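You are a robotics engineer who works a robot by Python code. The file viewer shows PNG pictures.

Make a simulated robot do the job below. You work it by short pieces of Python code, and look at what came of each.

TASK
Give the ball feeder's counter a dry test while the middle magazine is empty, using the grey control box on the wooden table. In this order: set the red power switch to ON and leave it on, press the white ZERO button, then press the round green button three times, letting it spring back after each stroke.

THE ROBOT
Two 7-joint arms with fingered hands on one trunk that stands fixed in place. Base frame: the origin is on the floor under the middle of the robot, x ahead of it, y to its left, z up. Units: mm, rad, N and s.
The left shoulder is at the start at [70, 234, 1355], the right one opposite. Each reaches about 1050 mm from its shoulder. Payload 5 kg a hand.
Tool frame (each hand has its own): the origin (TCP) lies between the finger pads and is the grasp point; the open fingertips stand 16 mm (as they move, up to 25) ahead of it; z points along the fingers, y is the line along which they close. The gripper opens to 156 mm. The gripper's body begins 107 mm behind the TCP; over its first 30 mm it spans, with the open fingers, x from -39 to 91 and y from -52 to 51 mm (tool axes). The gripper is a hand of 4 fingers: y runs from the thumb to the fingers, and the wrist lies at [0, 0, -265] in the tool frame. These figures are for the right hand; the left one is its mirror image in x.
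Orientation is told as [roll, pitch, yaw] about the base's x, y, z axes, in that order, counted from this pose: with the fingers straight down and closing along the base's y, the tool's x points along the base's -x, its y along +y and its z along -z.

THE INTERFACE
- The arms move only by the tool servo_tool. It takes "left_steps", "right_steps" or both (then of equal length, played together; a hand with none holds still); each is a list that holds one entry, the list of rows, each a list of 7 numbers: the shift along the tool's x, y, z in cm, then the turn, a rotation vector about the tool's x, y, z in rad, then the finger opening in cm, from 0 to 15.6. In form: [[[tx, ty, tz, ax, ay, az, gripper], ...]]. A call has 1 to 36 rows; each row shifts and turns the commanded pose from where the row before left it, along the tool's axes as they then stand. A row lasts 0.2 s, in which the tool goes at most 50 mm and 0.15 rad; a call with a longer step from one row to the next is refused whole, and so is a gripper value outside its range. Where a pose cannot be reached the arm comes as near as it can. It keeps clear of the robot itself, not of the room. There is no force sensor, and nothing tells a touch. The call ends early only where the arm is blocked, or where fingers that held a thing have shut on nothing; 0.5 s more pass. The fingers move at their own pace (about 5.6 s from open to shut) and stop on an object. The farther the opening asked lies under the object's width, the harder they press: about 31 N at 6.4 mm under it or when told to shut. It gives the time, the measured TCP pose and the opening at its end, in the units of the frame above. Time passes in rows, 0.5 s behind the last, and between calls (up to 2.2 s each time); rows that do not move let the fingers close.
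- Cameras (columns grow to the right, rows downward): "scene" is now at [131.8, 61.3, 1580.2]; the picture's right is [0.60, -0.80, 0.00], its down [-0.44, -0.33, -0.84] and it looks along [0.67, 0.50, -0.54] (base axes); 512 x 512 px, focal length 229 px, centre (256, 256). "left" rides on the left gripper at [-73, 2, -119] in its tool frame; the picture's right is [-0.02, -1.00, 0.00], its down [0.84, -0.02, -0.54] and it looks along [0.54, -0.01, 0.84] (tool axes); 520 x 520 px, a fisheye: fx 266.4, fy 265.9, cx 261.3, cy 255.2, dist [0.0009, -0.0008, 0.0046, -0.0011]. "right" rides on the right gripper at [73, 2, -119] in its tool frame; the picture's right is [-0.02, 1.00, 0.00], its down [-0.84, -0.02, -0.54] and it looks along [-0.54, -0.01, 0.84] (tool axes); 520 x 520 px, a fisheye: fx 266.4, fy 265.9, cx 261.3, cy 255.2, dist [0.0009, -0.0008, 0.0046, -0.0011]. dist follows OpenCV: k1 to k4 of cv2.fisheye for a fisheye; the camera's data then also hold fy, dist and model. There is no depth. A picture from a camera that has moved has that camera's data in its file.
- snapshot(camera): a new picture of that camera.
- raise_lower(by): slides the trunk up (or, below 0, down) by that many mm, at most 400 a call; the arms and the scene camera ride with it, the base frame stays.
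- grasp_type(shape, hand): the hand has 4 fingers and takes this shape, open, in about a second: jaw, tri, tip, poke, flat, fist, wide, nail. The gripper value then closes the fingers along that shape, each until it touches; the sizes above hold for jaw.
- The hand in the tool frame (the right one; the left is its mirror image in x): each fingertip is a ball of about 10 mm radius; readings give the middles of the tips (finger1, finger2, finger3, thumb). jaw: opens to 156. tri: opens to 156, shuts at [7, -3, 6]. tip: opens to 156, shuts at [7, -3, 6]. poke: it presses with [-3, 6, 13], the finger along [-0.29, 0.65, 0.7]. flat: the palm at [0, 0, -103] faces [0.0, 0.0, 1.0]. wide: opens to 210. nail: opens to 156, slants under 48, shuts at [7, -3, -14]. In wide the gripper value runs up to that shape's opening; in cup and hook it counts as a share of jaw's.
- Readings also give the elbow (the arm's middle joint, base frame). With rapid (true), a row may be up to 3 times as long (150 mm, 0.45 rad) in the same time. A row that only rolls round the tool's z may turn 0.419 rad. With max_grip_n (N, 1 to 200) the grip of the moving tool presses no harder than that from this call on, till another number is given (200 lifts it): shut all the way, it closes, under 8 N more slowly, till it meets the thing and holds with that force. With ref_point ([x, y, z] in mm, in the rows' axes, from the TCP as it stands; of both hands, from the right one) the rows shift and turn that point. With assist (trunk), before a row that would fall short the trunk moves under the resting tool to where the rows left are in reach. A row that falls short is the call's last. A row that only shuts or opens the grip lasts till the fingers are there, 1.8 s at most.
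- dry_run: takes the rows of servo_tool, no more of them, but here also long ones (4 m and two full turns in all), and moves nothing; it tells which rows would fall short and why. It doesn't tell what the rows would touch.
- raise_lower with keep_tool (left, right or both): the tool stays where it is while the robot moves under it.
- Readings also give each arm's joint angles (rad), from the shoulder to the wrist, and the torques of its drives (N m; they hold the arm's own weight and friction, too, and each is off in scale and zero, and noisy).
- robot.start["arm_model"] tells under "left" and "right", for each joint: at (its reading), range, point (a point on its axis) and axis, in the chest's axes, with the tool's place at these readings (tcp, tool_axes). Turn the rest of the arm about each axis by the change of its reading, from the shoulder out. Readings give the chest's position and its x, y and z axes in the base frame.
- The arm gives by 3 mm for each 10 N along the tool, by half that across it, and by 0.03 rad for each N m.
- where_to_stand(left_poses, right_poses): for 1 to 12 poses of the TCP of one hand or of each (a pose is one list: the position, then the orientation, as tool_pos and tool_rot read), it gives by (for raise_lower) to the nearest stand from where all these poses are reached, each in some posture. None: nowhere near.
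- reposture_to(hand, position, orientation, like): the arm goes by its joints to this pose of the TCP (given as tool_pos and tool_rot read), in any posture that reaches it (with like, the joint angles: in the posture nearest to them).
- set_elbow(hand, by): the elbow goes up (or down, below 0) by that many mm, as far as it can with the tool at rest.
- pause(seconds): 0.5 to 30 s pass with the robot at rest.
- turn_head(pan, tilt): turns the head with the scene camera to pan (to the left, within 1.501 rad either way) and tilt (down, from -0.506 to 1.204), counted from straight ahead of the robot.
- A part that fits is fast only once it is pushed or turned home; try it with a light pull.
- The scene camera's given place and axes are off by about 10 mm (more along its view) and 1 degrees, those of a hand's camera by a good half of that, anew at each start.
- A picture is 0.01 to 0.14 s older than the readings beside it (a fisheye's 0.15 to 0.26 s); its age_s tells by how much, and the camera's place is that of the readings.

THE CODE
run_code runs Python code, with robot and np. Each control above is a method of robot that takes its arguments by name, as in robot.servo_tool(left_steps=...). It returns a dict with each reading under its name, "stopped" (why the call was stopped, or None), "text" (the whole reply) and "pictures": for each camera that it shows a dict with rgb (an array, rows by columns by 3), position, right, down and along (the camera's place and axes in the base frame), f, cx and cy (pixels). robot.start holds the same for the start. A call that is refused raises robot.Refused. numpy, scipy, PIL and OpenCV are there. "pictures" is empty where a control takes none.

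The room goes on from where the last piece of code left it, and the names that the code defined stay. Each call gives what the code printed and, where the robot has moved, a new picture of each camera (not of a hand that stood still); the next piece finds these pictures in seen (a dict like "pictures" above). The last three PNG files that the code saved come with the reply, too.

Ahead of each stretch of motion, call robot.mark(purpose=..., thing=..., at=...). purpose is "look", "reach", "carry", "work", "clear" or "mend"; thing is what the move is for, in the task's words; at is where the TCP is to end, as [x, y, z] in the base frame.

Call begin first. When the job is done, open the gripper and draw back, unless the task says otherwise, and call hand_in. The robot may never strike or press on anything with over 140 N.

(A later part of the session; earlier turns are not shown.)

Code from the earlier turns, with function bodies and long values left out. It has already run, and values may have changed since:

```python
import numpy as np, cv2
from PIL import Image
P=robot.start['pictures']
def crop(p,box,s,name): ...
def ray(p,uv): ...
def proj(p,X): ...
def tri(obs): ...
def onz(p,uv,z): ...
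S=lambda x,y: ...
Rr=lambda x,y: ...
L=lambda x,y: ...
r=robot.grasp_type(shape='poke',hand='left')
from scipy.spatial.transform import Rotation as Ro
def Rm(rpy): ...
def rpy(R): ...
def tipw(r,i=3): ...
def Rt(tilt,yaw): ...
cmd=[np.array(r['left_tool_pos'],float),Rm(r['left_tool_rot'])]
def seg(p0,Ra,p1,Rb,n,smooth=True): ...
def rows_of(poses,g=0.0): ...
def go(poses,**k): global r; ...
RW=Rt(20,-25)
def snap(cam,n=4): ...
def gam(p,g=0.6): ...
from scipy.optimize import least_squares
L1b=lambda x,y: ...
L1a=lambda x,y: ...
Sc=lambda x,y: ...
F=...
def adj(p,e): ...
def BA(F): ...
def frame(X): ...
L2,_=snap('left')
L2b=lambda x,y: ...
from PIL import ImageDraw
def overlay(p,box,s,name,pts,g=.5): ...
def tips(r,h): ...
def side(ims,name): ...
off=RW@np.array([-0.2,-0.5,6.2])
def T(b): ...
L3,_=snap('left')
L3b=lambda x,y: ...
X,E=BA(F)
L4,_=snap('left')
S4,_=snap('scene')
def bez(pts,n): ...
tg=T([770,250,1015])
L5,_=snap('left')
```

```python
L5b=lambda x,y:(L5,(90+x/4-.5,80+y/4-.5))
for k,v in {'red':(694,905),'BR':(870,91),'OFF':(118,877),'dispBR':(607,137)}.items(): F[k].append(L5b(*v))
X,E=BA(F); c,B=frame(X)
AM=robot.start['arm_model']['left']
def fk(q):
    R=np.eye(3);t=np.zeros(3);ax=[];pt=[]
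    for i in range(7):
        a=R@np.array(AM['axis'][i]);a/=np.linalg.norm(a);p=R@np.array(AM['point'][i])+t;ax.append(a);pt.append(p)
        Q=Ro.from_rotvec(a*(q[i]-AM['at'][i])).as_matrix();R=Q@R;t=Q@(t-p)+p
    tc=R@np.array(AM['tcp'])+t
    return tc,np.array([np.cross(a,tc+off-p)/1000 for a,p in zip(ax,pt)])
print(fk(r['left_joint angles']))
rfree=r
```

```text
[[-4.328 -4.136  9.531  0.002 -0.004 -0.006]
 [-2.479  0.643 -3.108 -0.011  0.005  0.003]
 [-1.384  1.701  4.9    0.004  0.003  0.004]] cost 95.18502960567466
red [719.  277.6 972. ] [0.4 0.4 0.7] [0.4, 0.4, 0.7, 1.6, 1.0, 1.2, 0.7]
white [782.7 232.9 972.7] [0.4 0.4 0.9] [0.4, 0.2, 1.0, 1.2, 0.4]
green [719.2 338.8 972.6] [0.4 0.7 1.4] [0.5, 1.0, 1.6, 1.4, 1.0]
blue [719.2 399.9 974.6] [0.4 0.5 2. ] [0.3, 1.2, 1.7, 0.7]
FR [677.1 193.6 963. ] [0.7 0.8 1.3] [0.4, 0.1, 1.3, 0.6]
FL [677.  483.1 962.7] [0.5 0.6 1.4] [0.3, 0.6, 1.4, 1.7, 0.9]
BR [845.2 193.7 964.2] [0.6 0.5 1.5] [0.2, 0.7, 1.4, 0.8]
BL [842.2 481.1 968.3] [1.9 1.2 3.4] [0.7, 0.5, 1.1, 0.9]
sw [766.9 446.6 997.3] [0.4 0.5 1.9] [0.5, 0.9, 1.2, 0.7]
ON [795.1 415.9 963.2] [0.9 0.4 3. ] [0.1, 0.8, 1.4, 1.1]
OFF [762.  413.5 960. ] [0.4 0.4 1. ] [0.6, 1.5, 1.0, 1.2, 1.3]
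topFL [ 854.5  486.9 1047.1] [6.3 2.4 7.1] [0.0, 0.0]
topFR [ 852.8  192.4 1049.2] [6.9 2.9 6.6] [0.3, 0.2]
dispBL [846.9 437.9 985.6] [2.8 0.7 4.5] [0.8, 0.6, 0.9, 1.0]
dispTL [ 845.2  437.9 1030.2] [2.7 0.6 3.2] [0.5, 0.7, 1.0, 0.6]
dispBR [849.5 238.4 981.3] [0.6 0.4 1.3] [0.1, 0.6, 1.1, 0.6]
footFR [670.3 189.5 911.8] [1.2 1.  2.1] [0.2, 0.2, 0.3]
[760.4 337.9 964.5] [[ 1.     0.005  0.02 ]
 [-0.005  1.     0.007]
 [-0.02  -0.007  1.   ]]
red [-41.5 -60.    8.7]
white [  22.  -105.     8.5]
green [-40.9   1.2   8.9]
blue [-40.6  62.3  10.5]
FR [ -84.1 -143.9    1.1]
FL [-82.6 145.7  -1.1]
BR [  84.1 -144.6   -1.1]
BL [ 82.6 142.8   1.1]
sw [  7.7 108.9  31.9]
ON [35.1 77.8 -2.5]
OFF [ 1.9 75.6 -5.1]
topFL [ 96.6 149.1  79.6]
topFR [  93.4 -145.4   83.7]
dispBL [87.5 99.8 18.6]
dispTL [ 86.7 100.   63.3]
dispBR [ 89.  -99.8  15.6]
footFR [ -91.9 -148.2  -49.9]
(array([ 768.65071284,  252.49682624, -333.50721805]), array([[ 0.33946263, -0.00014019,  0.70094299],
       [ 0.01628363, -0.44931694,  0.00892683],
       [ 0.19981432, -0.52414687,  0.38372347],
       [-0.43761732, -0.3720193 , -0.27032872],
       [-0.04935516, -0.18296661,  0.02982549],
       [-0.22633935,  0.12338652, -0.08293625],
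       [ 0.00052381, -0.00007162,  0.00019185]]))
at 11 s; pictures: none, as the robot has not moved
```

```python
W=np.array([782.3,233.2,0])
tg=T(W+[0,0,973.5])
robot.mark(purpose="work",thing="white ZERO button",at=[float(v) for v in tg.round()])
go([(T(b),RW) for b in ([774,244.5,1012],[780,236,1004],W+[0,0,995],W+[0,0,987],W+[0,0,981],W+[0,0,976.5],W+[0,0,973.5])])
print('ball',tipw(r))
def force(r,r0):
    J=fk(r['left_joint angles'])[1]; d=np.array(r['left_joint torques'])-r0['left_joint torques']
    w=np.array([.5,.5,.5,.5,2,2,2]); return np.linalg.lstsq(J*w[:,None],d*w,rcond=None)[0].round(1)
print('force',force(r,rfree))
L6,_=snap('left'); L6['cam']=2
S6,_=snap('scene')
overlay(adj(L6,E[2]),(200,150,350,300),6,'a.png',[(tipw(r),10),(X['white'],1),(X['white'],12)])
crop(gam(S6,.8),(285,255,365,335),11,'b.png')
print(L6['position'])
```

```text
stopped None t 12.5 cmd [780.2 233.7 979.3] [ 0.153 -0.315 -0.461]
  left_tool_pos [780.4, 234.0, 1001.5]
  left_tool_rot [0.153, -0.316, -0.459]
  left_fingertips [[-22.0, 14.0, -40.3], [22.2, 13.7, -38.7], [21.8, -12.5, -40.0], [-0.2, -0.5, 6.2]]
  left_joint angles [-1.159, 2.564, 0.635, 1.29, -1.164, 0.74, -1.499]
  left_joint torques [29.81, 2.28, 9.88, -6.7, 0.92, -0.45, 0.04]
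  left_elbow [359.6, 408.0, 1455.0]
  chest position [1.9, 0.7, 1356.0]
ball [782.49850541 233.46569481 995.66555118]
force [-0.9  1.   2.8]
[ 801.7  205.1 1137.1]
at 13 s; pictures: scene, left, a.png, b.png
```

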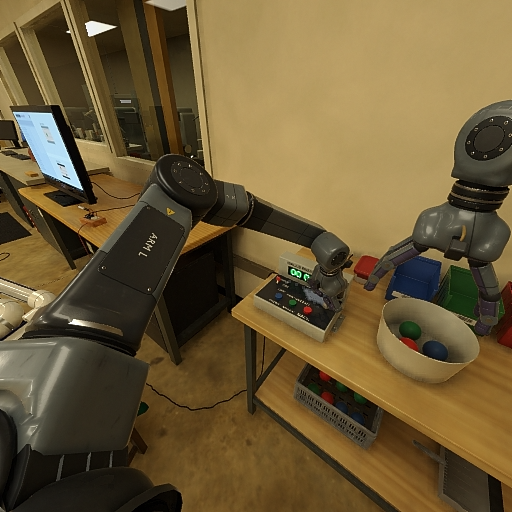

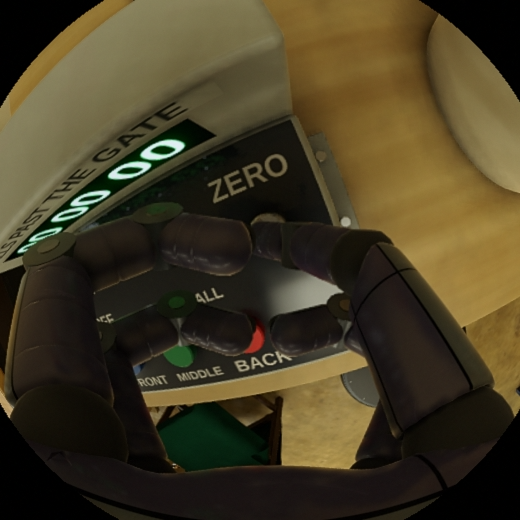

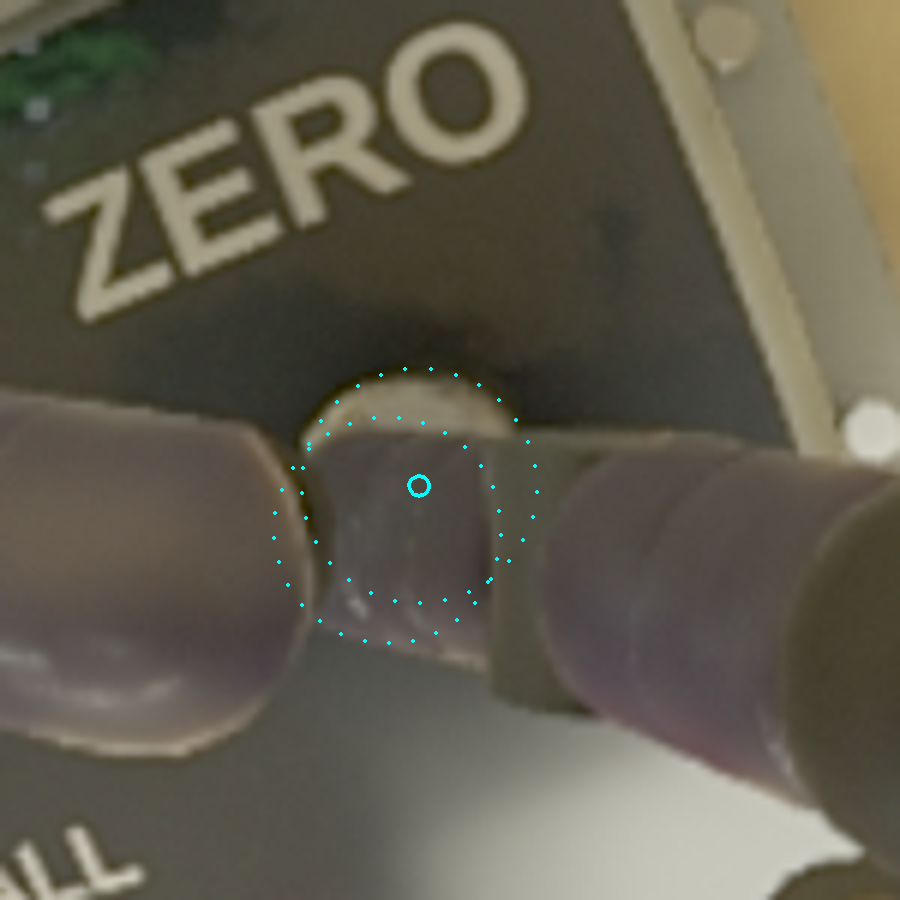

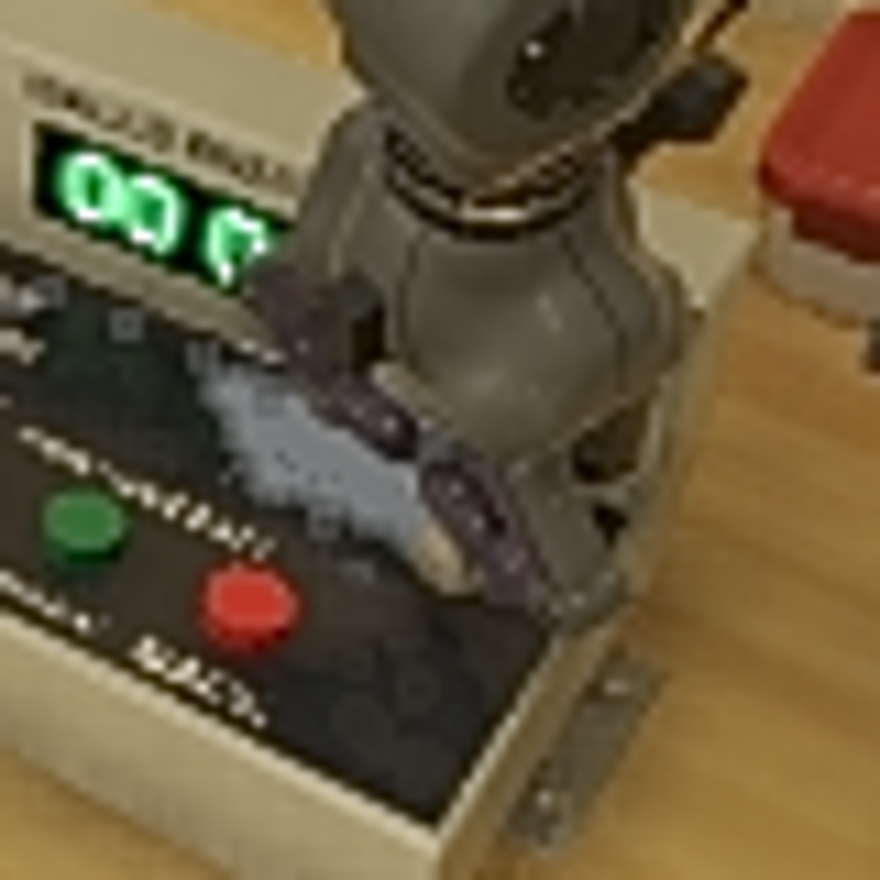

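```python
print(r['text'])
cmd[0]=T(W+[0,0,995])
d=robot.dry_run(left_steps=[rows_of([(T(W+[0,0,z]),RW) for z in (987,981,976.5,973.5,969)])]); print(d['text'])
```

```text
time_s: 12.5
left_tool_pos: [780.4, 234.0, 1001.5]
left_tool_rot: [0.153, -0.316, -0.459]
left_grip_width: 0.1
left_shape: poke
left_fingertips: [[-22.0, 14.0, -40.3], [22.2, 13.7, -38.7], [21.8, -12.5, -40.0], [-0.2, -0.5, 6.2]]
left_joint angles: [-1.159, 2.564, 0.635, 1.29, -1.164, 0.74, -1.499]
left_joint torques: [29.81, 2.28, 9.88, -6.7, 0.92, -0.45, 0.04]
left_elbow: [359.6, 408.0, 1455.0]
left hand out of reach, approached as far as the arm can: row 4 (row 4: joint 1, 2 at its end (1 is at the shoulder); short by 9.0 mm and 0.0 rad)
right_tool_pos: [579.0, 16.4, 1286.5]
right_tool_rot: [-0.001, 0.001, 0.0]
right_grip_width: 155.8
right_shape: jaw
right_fingertips: [[22.0, 87.1, 5.9], [-22.6, 87.0, 5.7], [-22.4, -87.0, 5.9], [22.3, -87.0, 5.6]]
right_joint angles: [1.599, 0.367, -1.155, 1.396, -1.621, 1.993, 2.595]
right_joint torques: [26.21, 2.53, 13.82, -1.52, 0.81, -0.18, 0.0]
right_elbow: [405.7, -330.4, 1380.2]
left joints allow a turn about the tool's z of: [1.396, -4.538]
trunk travel left (down, up): [-741.0, 199.0]
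chest position: [1.9, 0.7, 1356.0]
chest axes: [[1.0, 0.0, -0.0003], [0.0, 1.0, -0.0003], [0.0003, 0.0003, 1.0]]
head pan, tilt: [0.642, 0.574]
left hand would fall short: row 2, 4 (row 2: joint 1, 2 at its end (1 is at the shoulder); short by 7.0 mm and 0.0 rad; another posture of the arm reaches the last pose; with assist the robot looks for a place from which the rows are in reach)
left fingertips at the last pose, as now bent (base frame): [[789.0, 238.0, 1024.0], [752.0, 255.0, 1009.0], [741.0, 232.0, 1005.0], [781.0, 234.0, 972.0]]
at 13 s; pictures: scene
```

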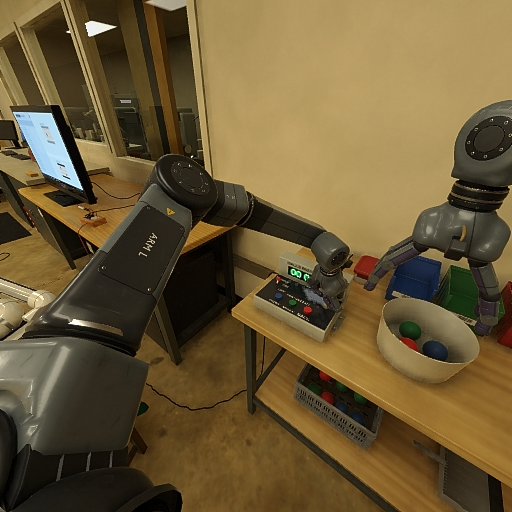

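```python
print(robot.dry_run(left_steps=[rows_of([(T(W+[0,0,1025]),RW)])])['text'])
def Rl(roll,tilt=20): return Ro.from_euler('x',-roll,degrees=True).as_matrix()@Rt(tilt,-25)
tp=np.array([-0.2,-0.5,6.2])
def PB(b,R): return (np.array(b,float)-R@tp,R)
def fkfull(q):
    R=np.eye(3);t=np.zeros(3)
    for i in range(7):
        a=R@np.array(AM['axis'][i]);a/=np.linalg.norm(a);p=R@np.array(AM['point'][i])+t
        Q=Ro.from_rotvec(a*(q[i]-AM['at'][i])).as_matrix();R=Q@R;t=Q@(t-p)+p
    return R@np.array(AM['tcp'])+t+[0,0,1354.4],R@np.array(AM['tool_axes']).T
from scipy.optimize import minimize
rg=np.array(AM['range'])
def margin(p,R):
    def eq(x):
        a,b=fkfull(x[:7]); return np.r_[(a-p)/500,Ro.from_matrix(b@R.T).as_rotvec()]
    s=minimize(lambda x:-x[7],np.r_[r['left_joint angles'],0],constraints=[{'type':'eq','fun':eq},{'type':'ineq','fun':lambda x:np.r_[x[:7]-rg[:,0]-x[7],rg[:,1]-x[:7]-x[7]]}],method='SLSQP')
    return s.x.round(2)
for roll,tilt in ((0,20),(8,20),(12,20),(16,20),(20,20),(12,28),(12,12)):
    R=Rl(roll,tilt)
    print(roll,tilt,R[:,2].round(2),margin(*PB(W+[0,0,970],R)))
    print('   ',robot.dry_run(left_steps=[rows_of([PB(W+[0,0,z],R) for z in (990,981,976.5,973.5,969)])])['text'])
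for dz in (50,100): print(dz,margin(*PB(W+[0,0,970+dz],RW)))
print('green',margin(*PB([719,339,970],RW)),margin(*PB([719,339,970],Rl(12))))
```

```text
every row is in reach
left fingertips at the last pose, as now bent (base frame): [[789.0, 238.0, 1080.0], [752.0, 256.0, 1065.0], [741.0, 232.0, 1061.0], [781.0, 234.0, 1027.0]]
0 20 [ 0.34  0.   -0.94] [-1.18  2.6   0.59  1.27 -1.12  0.68 -1.51 -0.03]
    left hand would fall short: row 2, 4 (row 2: joint 1, 2 at its end (1 is at the shoulder); short by 9.0 mm and 0.0 rad; another posture of the arm reaches the last pose; with assist the robot looks for a place from which the rows are in reach)
left fingertips at the last pose, as now bent (base frame): [[789.0, 238.0, 1024.0], [752.0, 255.0, 1009.0], [741.0, 232.0, 1005.0], [781.0, 234.0, 972.0]]
8 20 [ 0.34 -0.13 -0.93] [-1.16  2.57  0.48  1.29 -0.82  0.57 -1.74 -0.  ]
    every row is in reach
left fingertips at the last pose, as now bent (base frame): [[789.0, 245.0, 1022.0], [752.0, 260.0, 1005.0], [741.0, 236.0, 1005.0], [781.0, 234.0, 971.0]]
12 20 [ 0.34 -0.2  -0.92] [-1.15  2.56  0.43  1.31 -0.63  0.52 -1.88  0.01]
    every row is in reach
left fingertips at the last pose, as now bent (base frame): [[789.0, 248.0, 1022.0], [752.0, 263.0, 1003.0], [741.0, 239.0, 1005.0], [781.0, 234.0, 971.0]]
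16 20 [ 0.34 -0.26 -0.9 ] [-1.14  2.55  0.38  1.33 -0.43  0.49 -2.05  0.01]
    every row is in reach
left fingertips at the last pose, as now bent (base frame): [[789.0, 252.0, 1020.0], [752.0, 265.0, 1001.0], [741.0, 241.0, 1004.0], [781.0, 234.0, 971.0]]
20 20 [ 0.34 -0.32 -0.88] [-1.13  2.55  0.33  1.35 -0.21  0.47 -2.23  0.02]
    every row is in reach
left fingertips at the last pose, as now bent (base frame): [[789.0, 255.0, 1019.0], [752.0, 267.0, 999.0], [741.0, 244.0, 1004.0], [781.0, 234.0, 971.0]]
12 28 [ 0.47 -0.18 -0.86] [-1.11  2.52  0.41  1.42 -0.81  0.34 -1.72  0.04]
    every row is in reach
left fingertips at the last pose, as now bent (base frame): [[782.0, 249.0, 1022.0], [747.0, 262.0, 999.0], [737.0, 238.0, 999.0], [781.0, 234.0, 971.0]]
12 12 [ 0.21 -0.2  -0.96] [-1.2   2.62  0.45  1.16 -0.52  0.73 -1.97 -0.05]
    left hand would fall short: row 1, 2, 3, 4, 5 (row 1: joint 1, 2 at its end (1 is at the shoulder); short by 3.0 mm and 0.122 rad; another posture of the arm reaches the last pose; with assist the robot looks for a place from which the rows are in reach)
left fingertips at the last pose, as now bent (base frame): [[796.0, 248.0, 1020.0], [757.0, 264.0, 1007.0], [747.0, 240.0, 1010.0], [781.0, 234.0, 971.0]]
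50 [-1.13  2.54  0.66  1.3  -1.17  0.79 -1.51  0.02]
100 [-1.08  2.5   0.74  1.32 -1.21  0.89 -1.51  0.07]
green [-0.98  2.4   0.35  1.49 -1.11  0.58 -1.64  0.17] [-0.95  2.37  0.2   1.5  -0.54  0.46 -2.12  0.2 ]
at 13 s; pictures: scene
```

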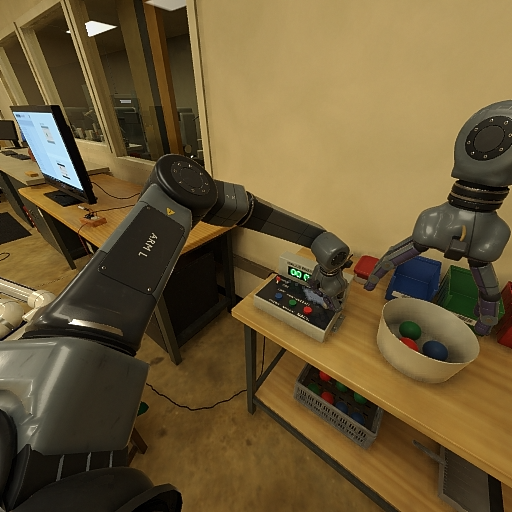

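```python
cmd[0]=T([781.5,233.7,996.5])
R2=Rl(6,28)
def Ri(s): return RW@Ro.from_rotvec(Ro.from_matrix(RW.T@R2).as_rotvec()*s).as_matrix()
ps=[PB(W+[0,0,z],Ri(s)) for z,s in ((996,.25),(994,.7),(991,1),(986,1),(981,1),(976.5,1),(973.5,1))]
d=robot.dry_run(left_steps=[rows_of(ps+[PB(W+[0,0,968],R2)])]); print(d['text'])
assert d['text'].startswith('every row')
robot.mark(purpose="work",thing="white ZERO button",at=[float(v) for v in ps[-1][0].round()])
go(ps); off=R2@tp
print([l for l in r['text'].split('\n') if 'reach' in l or 'block' in l])
print('ball',tipw(r)); print('force',force(r,rfree))
L6,_=snap('left'); L6['cam']=2
S6,_=snap('scene')
overlay(adj(L6,E[2]),(200,150,350,300),6,'a.png',[(tipw(r),10),(X['white'],1),(X['white'],12)])
crop(gam(S6,.8),(285,255,365,335),11,'b.png')
print(L6['position'])
```

```text
every row is in reach
left fingertips at the last pose, as now bent (base frame): [[783.0, 243.0, 1021.0], [748.0, 258.0, 999.0], [738.0, 234.0, 997.0], [782.0, 234.0, 969.0]]
stopped None t 14.4 cmd [779.4 234.3 978.9] [ 0.116 -0.486 -0.439]
  left_tool_pos [778.8, 231.1, 983.7]
  left_tool_rot [0.114, -0.491, -0.443]
  left_fingertips [[-22.0, 14.0, -40.3], [22.2, 13.7, -38.7], [21.8, -12.5, -40.0], [0.2, 1.5, 5.3]]
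  left_joint angles [-1.157, 2.48, 0.6, 1.398, -1.25, 0.501, -1.417]
  left_joint torques [23.93, 1.92, 6.88, -5.18, 0.46, 0.26, -0.04]
  left_elbow [343.3, 432.2, 1446.0]
  chest position [-0.7, -0.6, 1355.7]
[]
ball [781.70830967 232.03694726 979.11264077]
force [ 0.1  1.2 -5.6]
[ 780.9  216.6 1124.1]
at 14 s; pictures: scene, left, a.png, b.png
```

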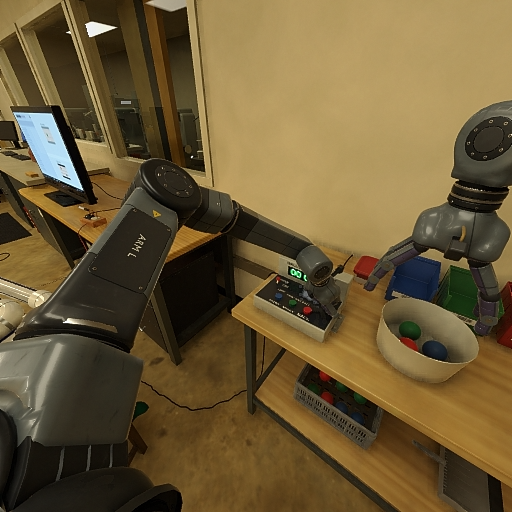

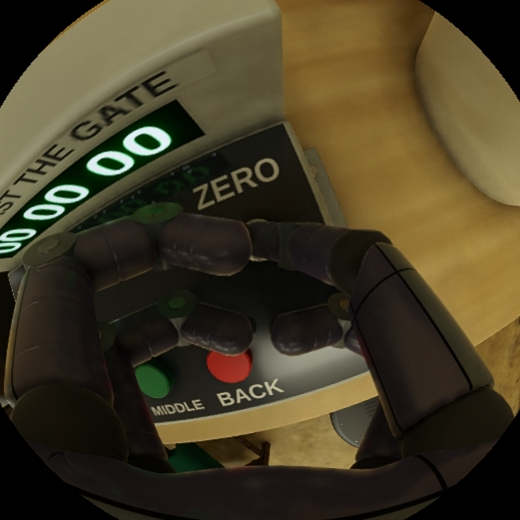

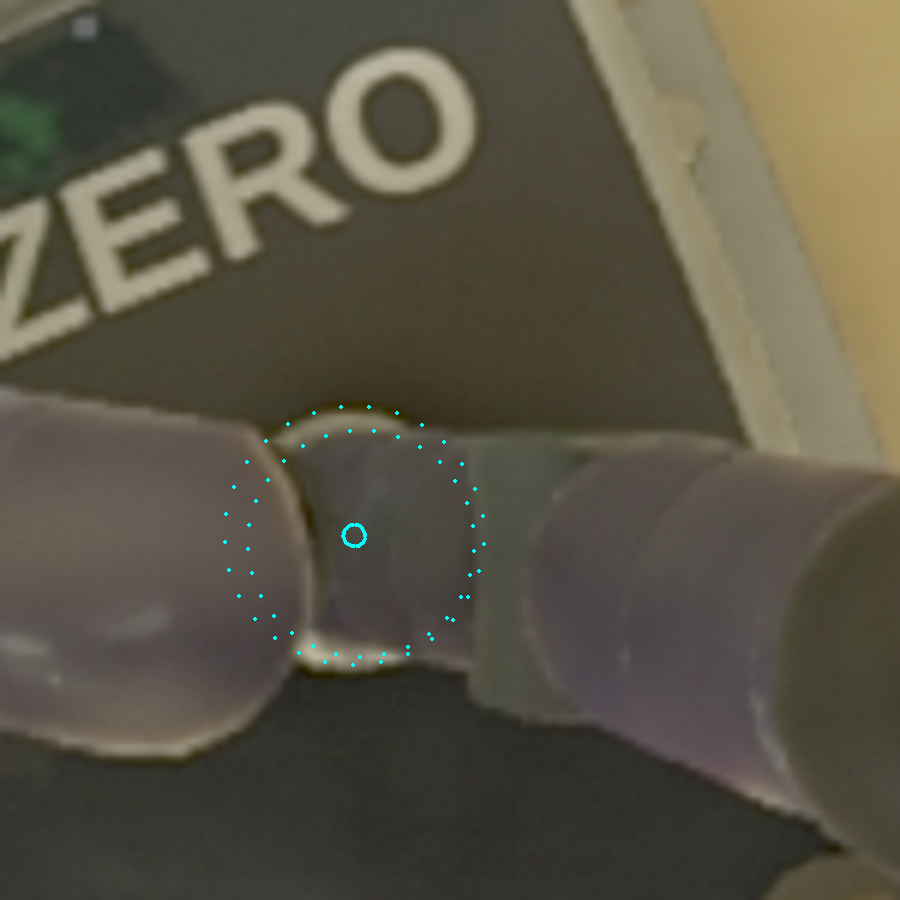

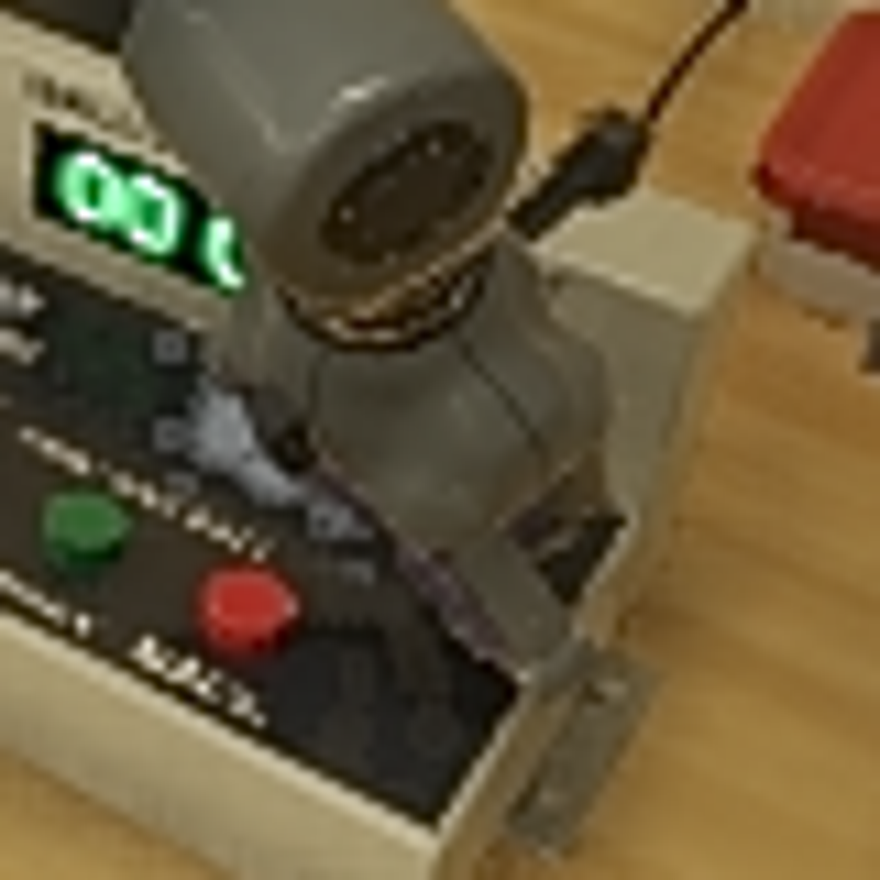

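```python
ps=[PB(W+[0,0,969.5],R2)]
robot.mark(purpose="work",thing="white ZERO button",at=[float(v) for v in ps[-1][0].round()])
go(ps)
print([l for l in r['text'].split('\n') if 'reach' in l or 'block' in l])
print('ball',tipw(r)); print('force',force(r,rfree))
L7,_=snap('left'); L7['cam']=2
print(L7['position'])
overlay(adj(L7,E[2]),(200,150,350,300),6,'a.png',[(tipw(r),10),(X['white'],1),(X['white'],12)])
```

```text
stopped None t 15.1 cmd [779.4 234.3 974.9] [ 0.116 -0.486 -0.439]
  left_tool_pos [777.6, 230.9, 984.4]
  left_tool_rot [0.114, -0.495, -0.446]
  left_fingertips [[-22.0, 14.0, -40.3], [22.2, 13.7, -38.7], [21.8, -12.5, -40.0], [0.7, 2.6, 4.2]]
  left_joint angles [-1.161, 2.484, 0.602, 1.393, -1.25, 0.499, -1.417]
  left_joint torques [20.42, 2.02, 4.7, -4.88, 0.04, 0.67, 0.04]
  left_elbow [347.5, 435.7, 1448.9]
  chest position [-2.4, -0.8, 1356.5]
[]
ball [780.02615575 233.13274781 980.65585717]
force [  2.2   1.6 -11.7]
[ 779.1  216.8 1123.8]
at 15 s; pictures: scene, a.png
```

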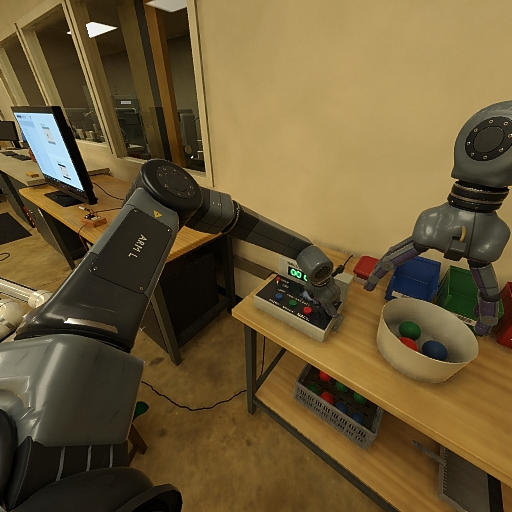

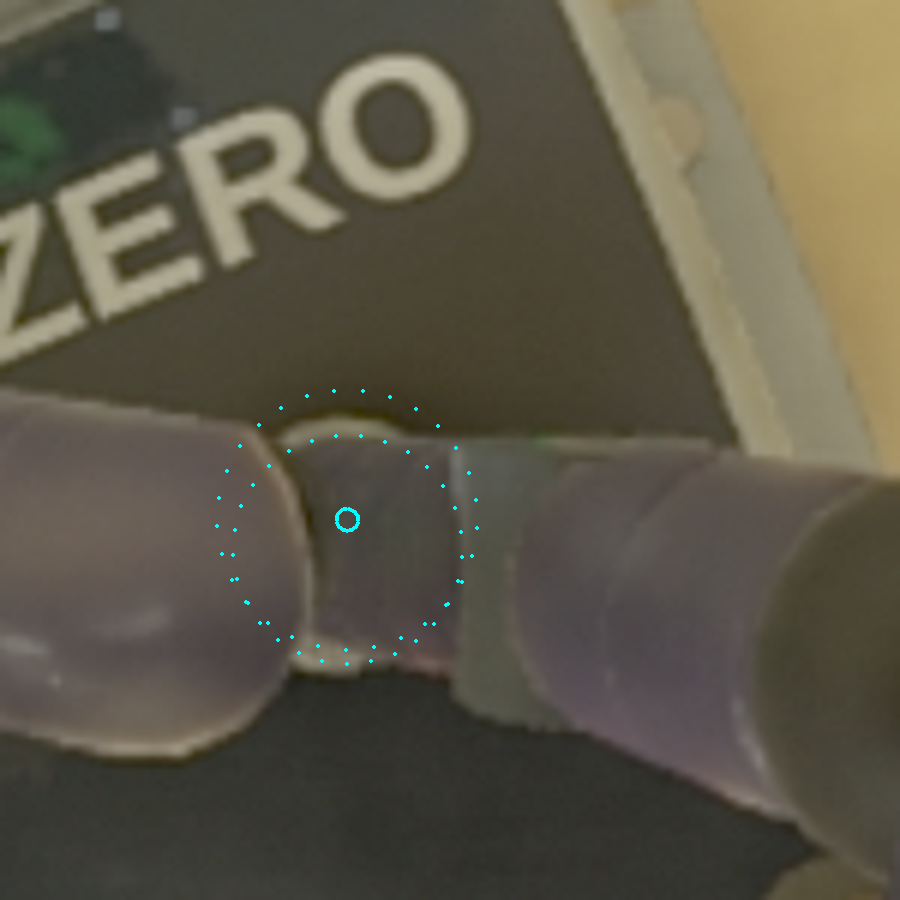

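```python
Rp,_=snap('right')
side([overlay(P['right'],(345,215,405,275),9,None,[],.7),overlay(Rp,(345,215,405,275),9,None,[],.7)],'a.png')
G=np.array([719.3,338.8,0])
def bezb(pts,n,Ra,Rb):
    pts=[np.array(p,float) for p in pts]; out=[]; rv=Ro.from_matrix(Ra.T@Rb).as_rotvec()
    for i in range(1,n+1):
        s=i/n; s=s*s*(3-2*s); q=pts
        while len(q)>1: q=[a+(b-a)*s for a,b in zip(q,q[1:])]
        out.append(PB(q[0],Ra@Ro.from_rotvec(rv*s).as_matrix()))
    return out
R3=Rl(4,20)
ps=[PB(W+[0,0,978],R2),PB(W+[0,0,991],R2)]+bezb([W+[0,0,998],W+[0,0,1030],G+[0,0,1030],G+[0,0,998]],7,R2,R3)
print([ (p+R@tp).round() for p,R in ps])
print(robot.dry_run(left_steps=[rows_of(ps+[PB(G+[0,0,970],R3)])])['text'])
```

```text
[array([782., 233., 978.]), array([782., 233., 991.]), array([ 782.,  234., 1003.]), array([ 776.,  244., 1013.]), array([ 761.,  269., 1021.]), array([ 741.,  303., 1021.]), array([ 726.,  328., 1013.]), array([ 720.,  338., 1003.]), array([719., 339., 998.])]
every row is in reach
left fingertips at the last pose, as now bent (base frame): [[727.0, 347.0, 1022.0], [690.0, 363.0, 1006.0], [679.0, 339.0, 1004.0], [720.0, 342.0, 972.0]]
at 15 s; pictures: scene, a.png
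```

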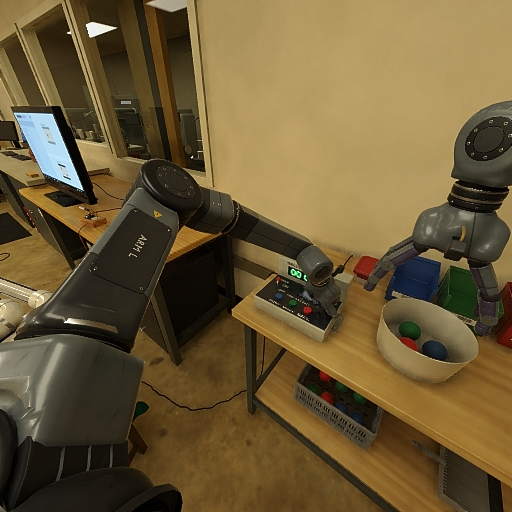

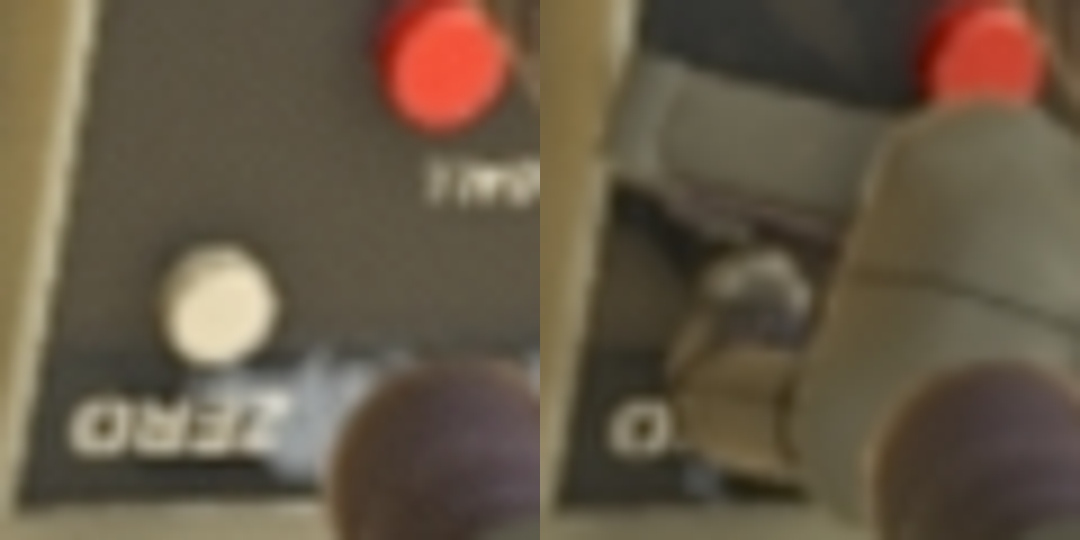

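```python
from scipy.ndimage import map_coordinates, gaussian_filter
def projv(p,Xs):
    d=Xs-p['position']; c=np.stack([d@p['right'],d@p['down'],d@p['along']],-1)
    rr=np.hypot(c[...,0],c[...,1]); t=np.arctan2(rr,c[...,2]); k=p['dist']
    td=t*(1+k[0]*t**2+k[1]*t**4+k[2]*t**6+k[3]*t**8)
    return p['cx']+p['f']*td*c[...,0]/rr,p['cy']+p['fy']*td*c[...,1]/rr
def samp(p,Xs,g=None):
    u,v=projv(p,Xs); return map_coordinates(p['rgb'].mean(2) if g is None else g,[v,u],order=1)
A5=adj(L5,E[2])
xs,ys=np.meshgrid(np.arange(803,850,.5),np.arange(188,266,.5)); Xp=np.stack([xs,ys,xs*0+963],-1).reshape(-1,3)
def hp(p,s): 
    g=np.log(p['rgb'].mean(2)+10); return gaussian_filter(g,s)-gaussian_filter(g,8)
def align(p):
    e=np.zeros(3)
    for s in (3,1.5,.7):
        ref=samp(A5,Xp,hp(A5,s)); g=hp(p,s*1.2)
        def f(e):
            q=dict(p);q['position']=p['position']+e; return samp(q,Xp,g)-ref
        e=least_squares(f,e,diff_step=None,x_scale=1,loss='soft_l1',f_scale=.1).x
    q=dict(p);q['position']=p['position']+e; print('shift',e.round(2),q['position'].round(1)); return q
A6=align(adj(L6,E[2]));A7=align(adj(L7,E[2]))
ims=[]
for p in (A5,A6,A7):
    a=np.radians(-22); ux=np.array([np.cos(a),np.sin(a),0]);uy=np.array([-np.sin(a),np.cos(a),0])
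    s,t=np.meshgrid(np.arange(18,-18,-.1),np.arange(18,-18,-.1))
    im=samp(p,np.array([782.7,232.9,972.7])+t[...,None]*ux+s[...,None]*uy)
    ims.append(Image.fromarray((255*(im/255)**.6).astype(np.uint8)).convert('RGB'))
    pr=im[:,170:190].mean(1); gr=np.gradient(gaussian_filter(pr,2)); i0=np.argmax(gr[30:100])+30;i1=np.argmin(gr[270:330])+270
    print('rim to rim, as if at the rest height',(i1-i0)/10,i0,i1)
side(ims,'a.png')
```

```text
shift [ 0.14 -0.9   0.04] [ 779.7  218.1 1119.5]
shift [ 1.99 -1.69  0.49] [ 779.8  217.5 1119.7]
rim to rim, as if at the rest height 22.4 74 298
rim to rim, as if at the rest height 23.5 62 297
rim to rim, as if at the rest height 23.4 62 296
at 15 s; pictures: a.png
```

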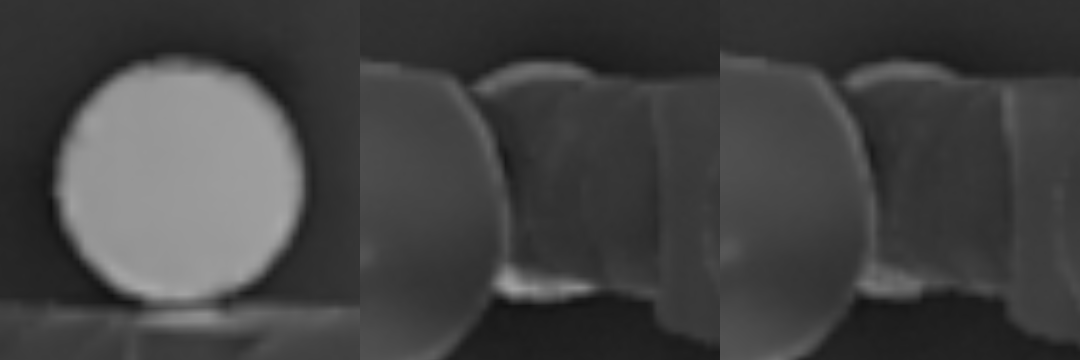

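```python
robot.mark(purpose="reach",thing="round green button",at=[float(v) for v in ps[-1][0].round()])
go(ps); off=R3@tp; rfree=r
print([l for l in r['text'].split('\n') if 'reach' in l or 'block' in l])
print('ball',tipw(r))
L8,_=snap('left'); L8['cam']=2
overlay(adj(L8,E[2]),(200,150,350,300),6,'a.png',[(tipw(r),10),(X['green'],1),(X['green'],15)])
```

```text
stopped None t 17.4 cmd [ 717.2  339.7 1003.8] [ 0.086 -0.346 -0.439]
  left_tool_pos [716.5, 339.9, 1005.1]
  left_tool_rot [0.081, -0.349, -0.437]
  left_fingertips [[-22.0, 14.0, -40.3], [22.2, 13.7, -38.7], [21.8, -12.5, -40.0], [0.3, 0.1, 6.0]]
  left_joint angles [-1.016, 2.231, 0.534, 1.491, -1.189, 0.698, -1.676]
  left_joint torques [24.16, 7.61, 11.66, -5.38, 1.28, -0.46, -0.03]
  left_elbow [279.7, 502.2, 1452.5]
  chest position [0.2, 0.6, 1356.2]
[]
ball [718.34255903 339.68513512 999.38521135]
at 17 s; pictures: scene, left, a.png
```

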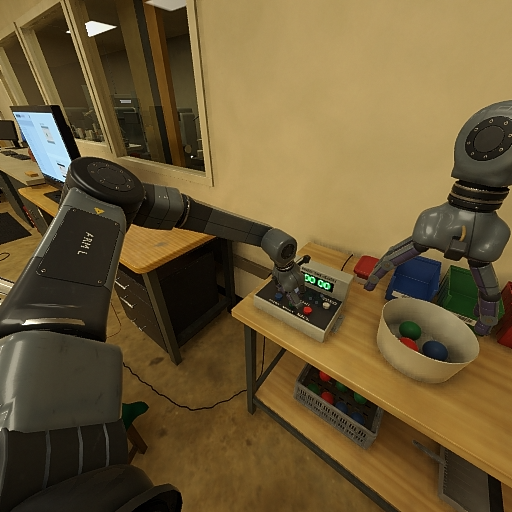

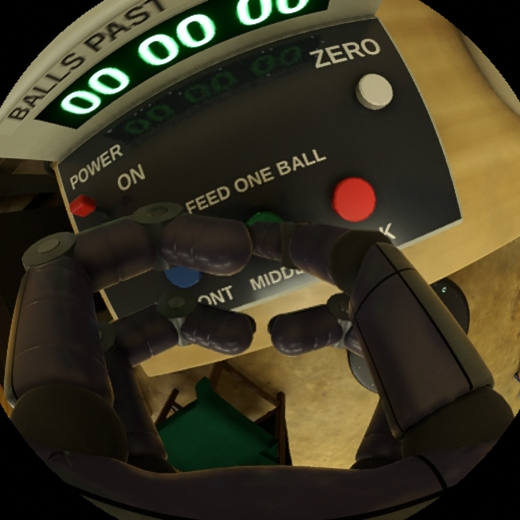

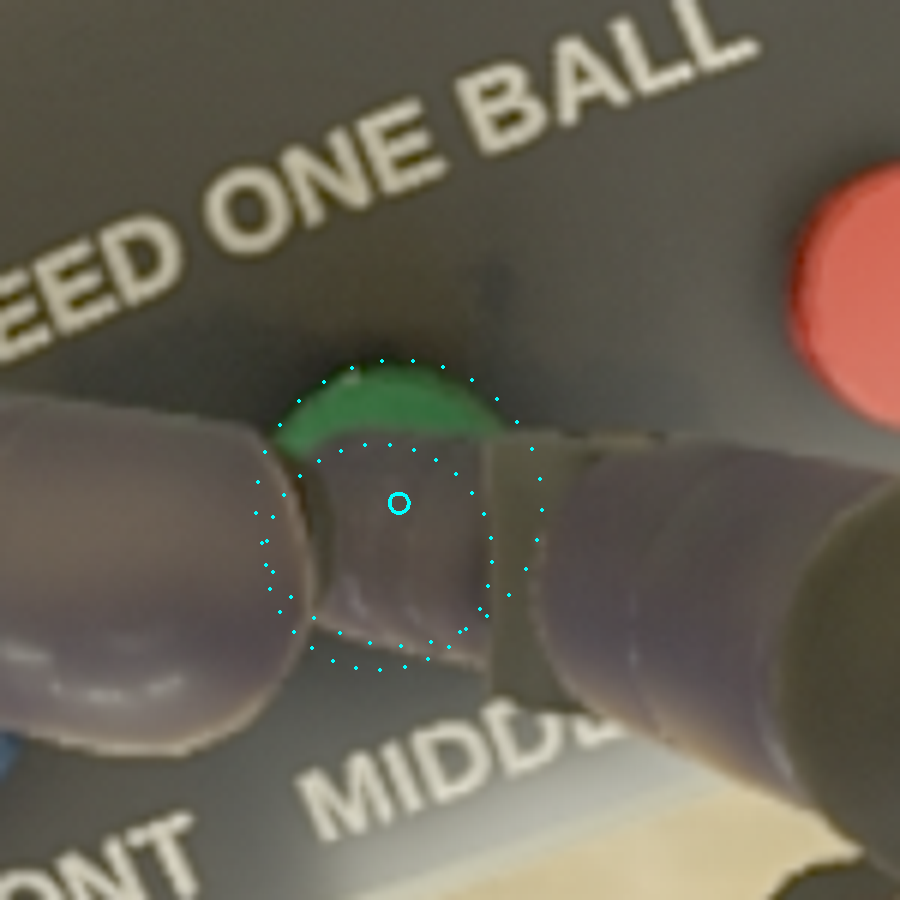

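```python
down=[PB(G+[0,0,z],R3) for z in (990,982,975,970.5)]
robot.mark(purpose="work",thing="round green button",at=[float(v) for v in down[-1][0].round()])
go(down)
print([l for l in r['text'].split('\n') if 'reach' in l or 'block' in l])
print('ball',tipw(r)); print('force',force(r,rfree))
L9,_=snap('left'); L9['cam']=2
overlay(adj(L9,E[2]),(200,150,350,300),6,'a.png',[(tipw(r),10),(X['green'],1),(X['green'],15)])
```

```text
stopped None t 18.6 cmd [717.2 339.7 976.3] [ 0.086 -0.346 -0.439]
  left_tool_pos [716.1, 338.0, 984.4]
  left_tool_rot [0.085, -0.357, -0.44]
  left_fingertips [[-22.0, 14.0, -40.3], [22.2, 13.7, -38.7], [21.8, -12.5, -40.0], [-0.3, 2.7, 5.4]]
  left_joint angles [-1.035, 2.271, 0.478, 1.48, -1.138, 0.623, -1.693]
  left_joint torques [19.54, 5.28, 5.98, -5.4, 0.14, 0.13, -0.01]
  left_elbow [288.8, 494.6, 1450.7]
  chest position [-1.5, -0.9, 1355.6]
[]
ball [719.32419414 339.96229325 979.67835014]
force [ 2.   3.9 -9.1]
at 19 s; pictures: scene, left, a.png
```

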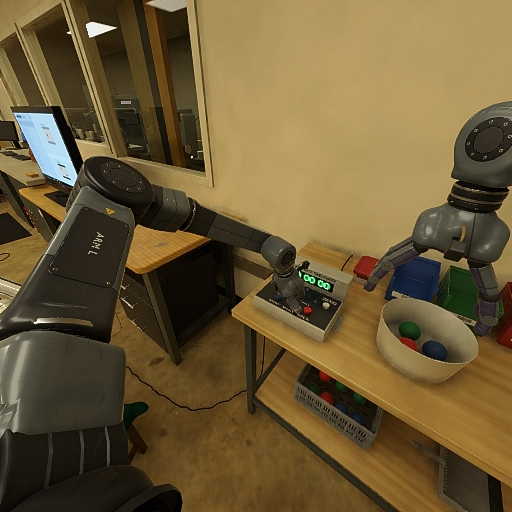

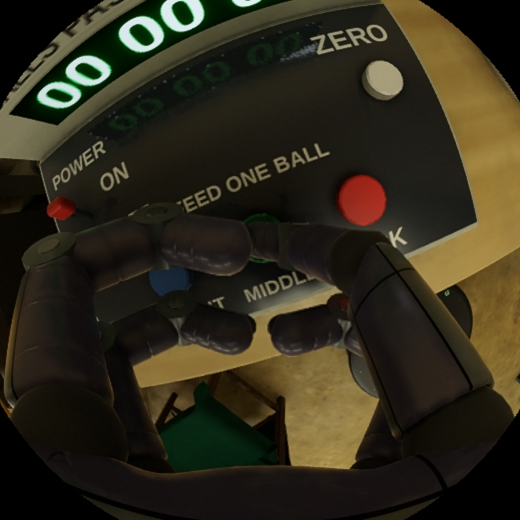

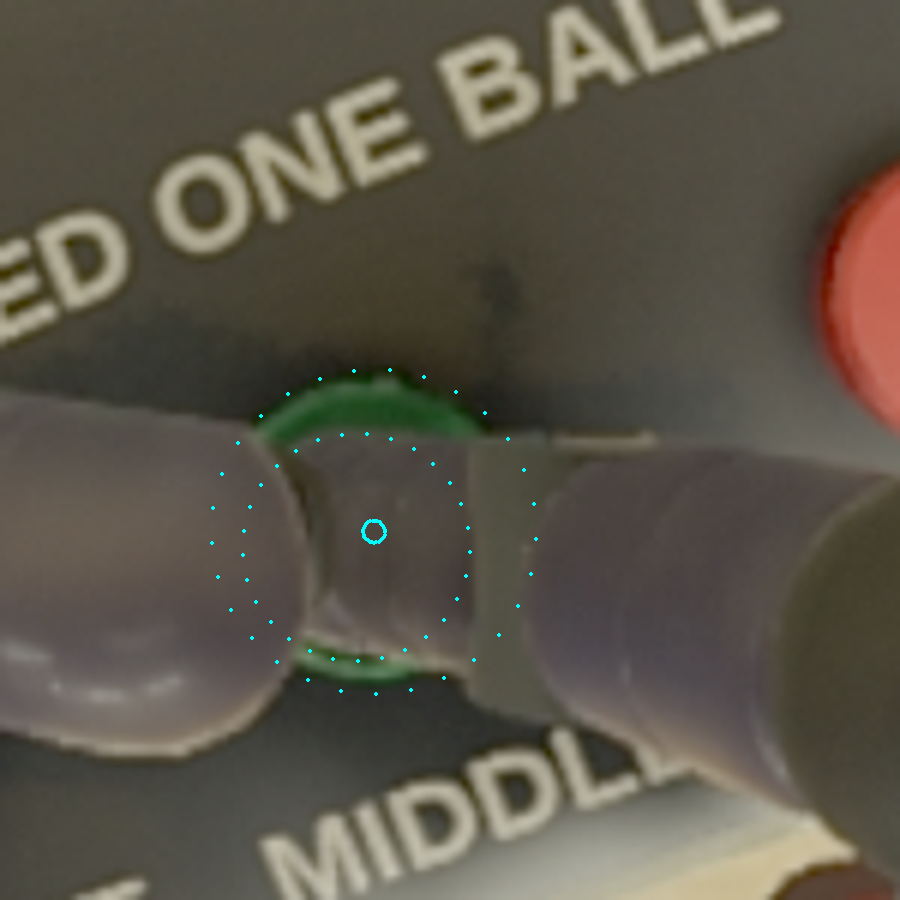

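```python
xs,ys=np.meshgrid(np.arange(740,762,.5),np.arange(285,375,.5)); Xp=np.stack([xs,ys,xs*0+963],-1).reshape(-1,3)
xs,ys=np.meshgrid(np.arange(803,830,.5),np.arange(205,266,.5)); Xp=np.r_[Xp,np.stack([xs,ys,xs*0+963],-1).reshape(-1,3)]
A5=adj(L8,E[2])
AA={'L2':align(adj(L2,E[2])),'L8':A5,'L9':align(adj(L9,E[2]))}
def rect(p,c0):
    a=np.radians(-22); ux=np.array([np.cos(a),np.sin(a),0]);uy=np.array([-np.sin(a),np.cos(a),0])
    s,t=np.meshgrid(np.arange(18,-18,-.1),np.arange(18,-18,-.1))
    Q=np.array(c0)+t[...,None]*ux+s[...,None]*uy
    im=np.stack([samp(p,Q,p['rgb'][...,k]) for k in range(3)],-1)
    I=Image.fromarray((255*(im/255)**.55).astype(np.uint8)); d=ImageDraw.Draw(I)
    for y in (35,325): d.line([0,y,60,y],fill=(0,255,255)); d.line([300,y,360,y],fill=(0,255,255))
    return I
side([rect(p,[719.2,338.8,972.7]) for p in AA.values()],'a.png')
side([rect(p,[719.2,277.6,972.7]) for p in AA.values()],'b.png')
S9,_=snap('scene')
side([overlay(S4,(272,282,318,322),12,None,[],.7),overlay(S9,(272,282,318,322),12,None,[],.7)],'c.png')
```

```text
shift [ 0.96  0.35 -1.18] [ 734.7  419.7 1163.2]
shift [ 0.23 -0.26 -0.52] [ 735.9  321.7 1117.3]
at 19 s; pictures: a.png, b.png, c.png
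```

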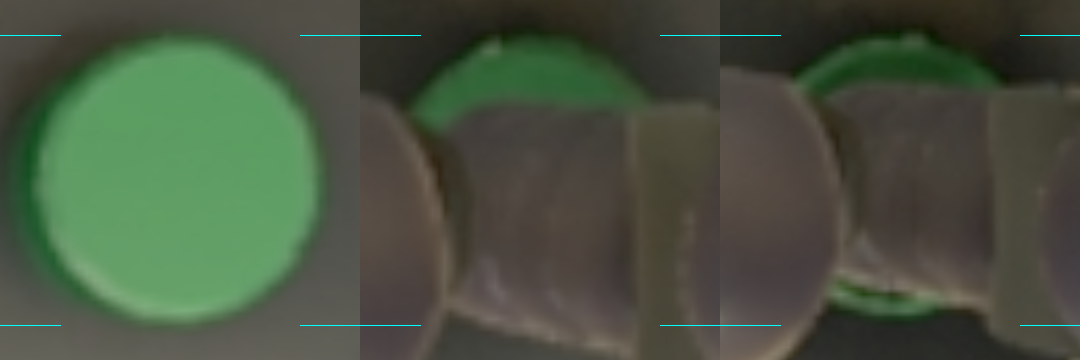

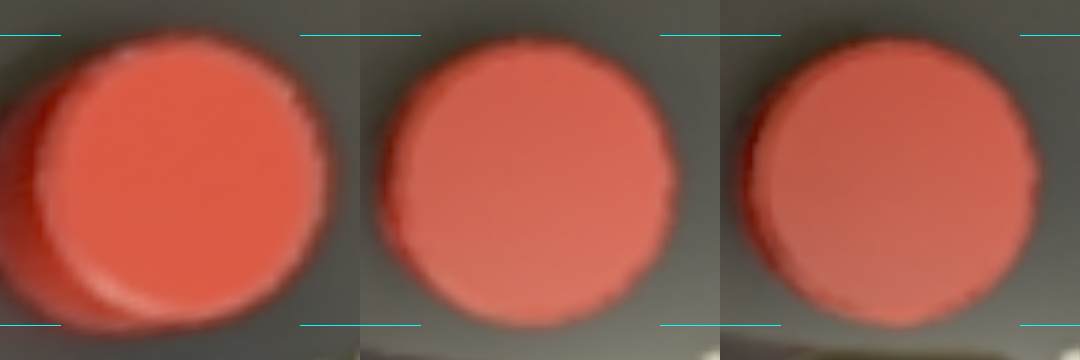

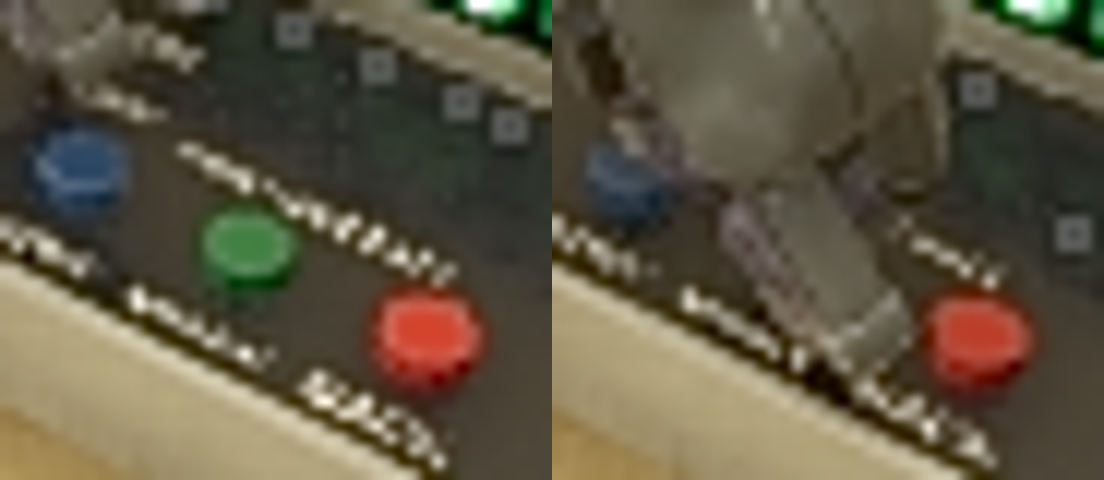

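```python
up=[PB(G+[0,0,z],R3) for z in (978,990,996)]
robot.mark(purpose="work",thing="round green button",at=[float(v) for v in up[-1][0].round()])
go(up); print('ball',tipw(r),'force',force(r,rfree))
U1,_=snap('left')
side([rect(p,[719.2,338.8,972.7]) for p in (A5,align(adj(U1,E[2])))],'a.png')
```

```text
stopped None t 19.7 cmd [ 717.2  339.7 1001.8] [ 0.086 -0.346 -0.439]
  left_tool_pos [717.4, 340.8, 1002.2]
  left_tool_rot [0.082, -0.352, -0.438]
  left_fingertips [[-22.0, 14.0, -40.3], [22.2, 13.7, -38.7], [21.8, -12.5, -40.0], [-0.3, -1.0, 6.3]]
  left_joint angles [-0.993, 2.26, 0.475, 1.492, -1.136, 0.661, -1.695]
  left_joint torques [24.02, 7.41, 11.66, -6.08, 1.31, -0.37, -0.02]
  left_elbow [282.4, 493.8, 1458.2]
  chest position [0.5, -0.5, 1356.9]
ball [719.43718934 339.31518622 996.33270185] force [-0.3  0.5  0.4]
shift [1.57 0.04 1.  ] [ 737.   323.8 1135.2]
at 20 s; pictures: scene, left, a.png
```

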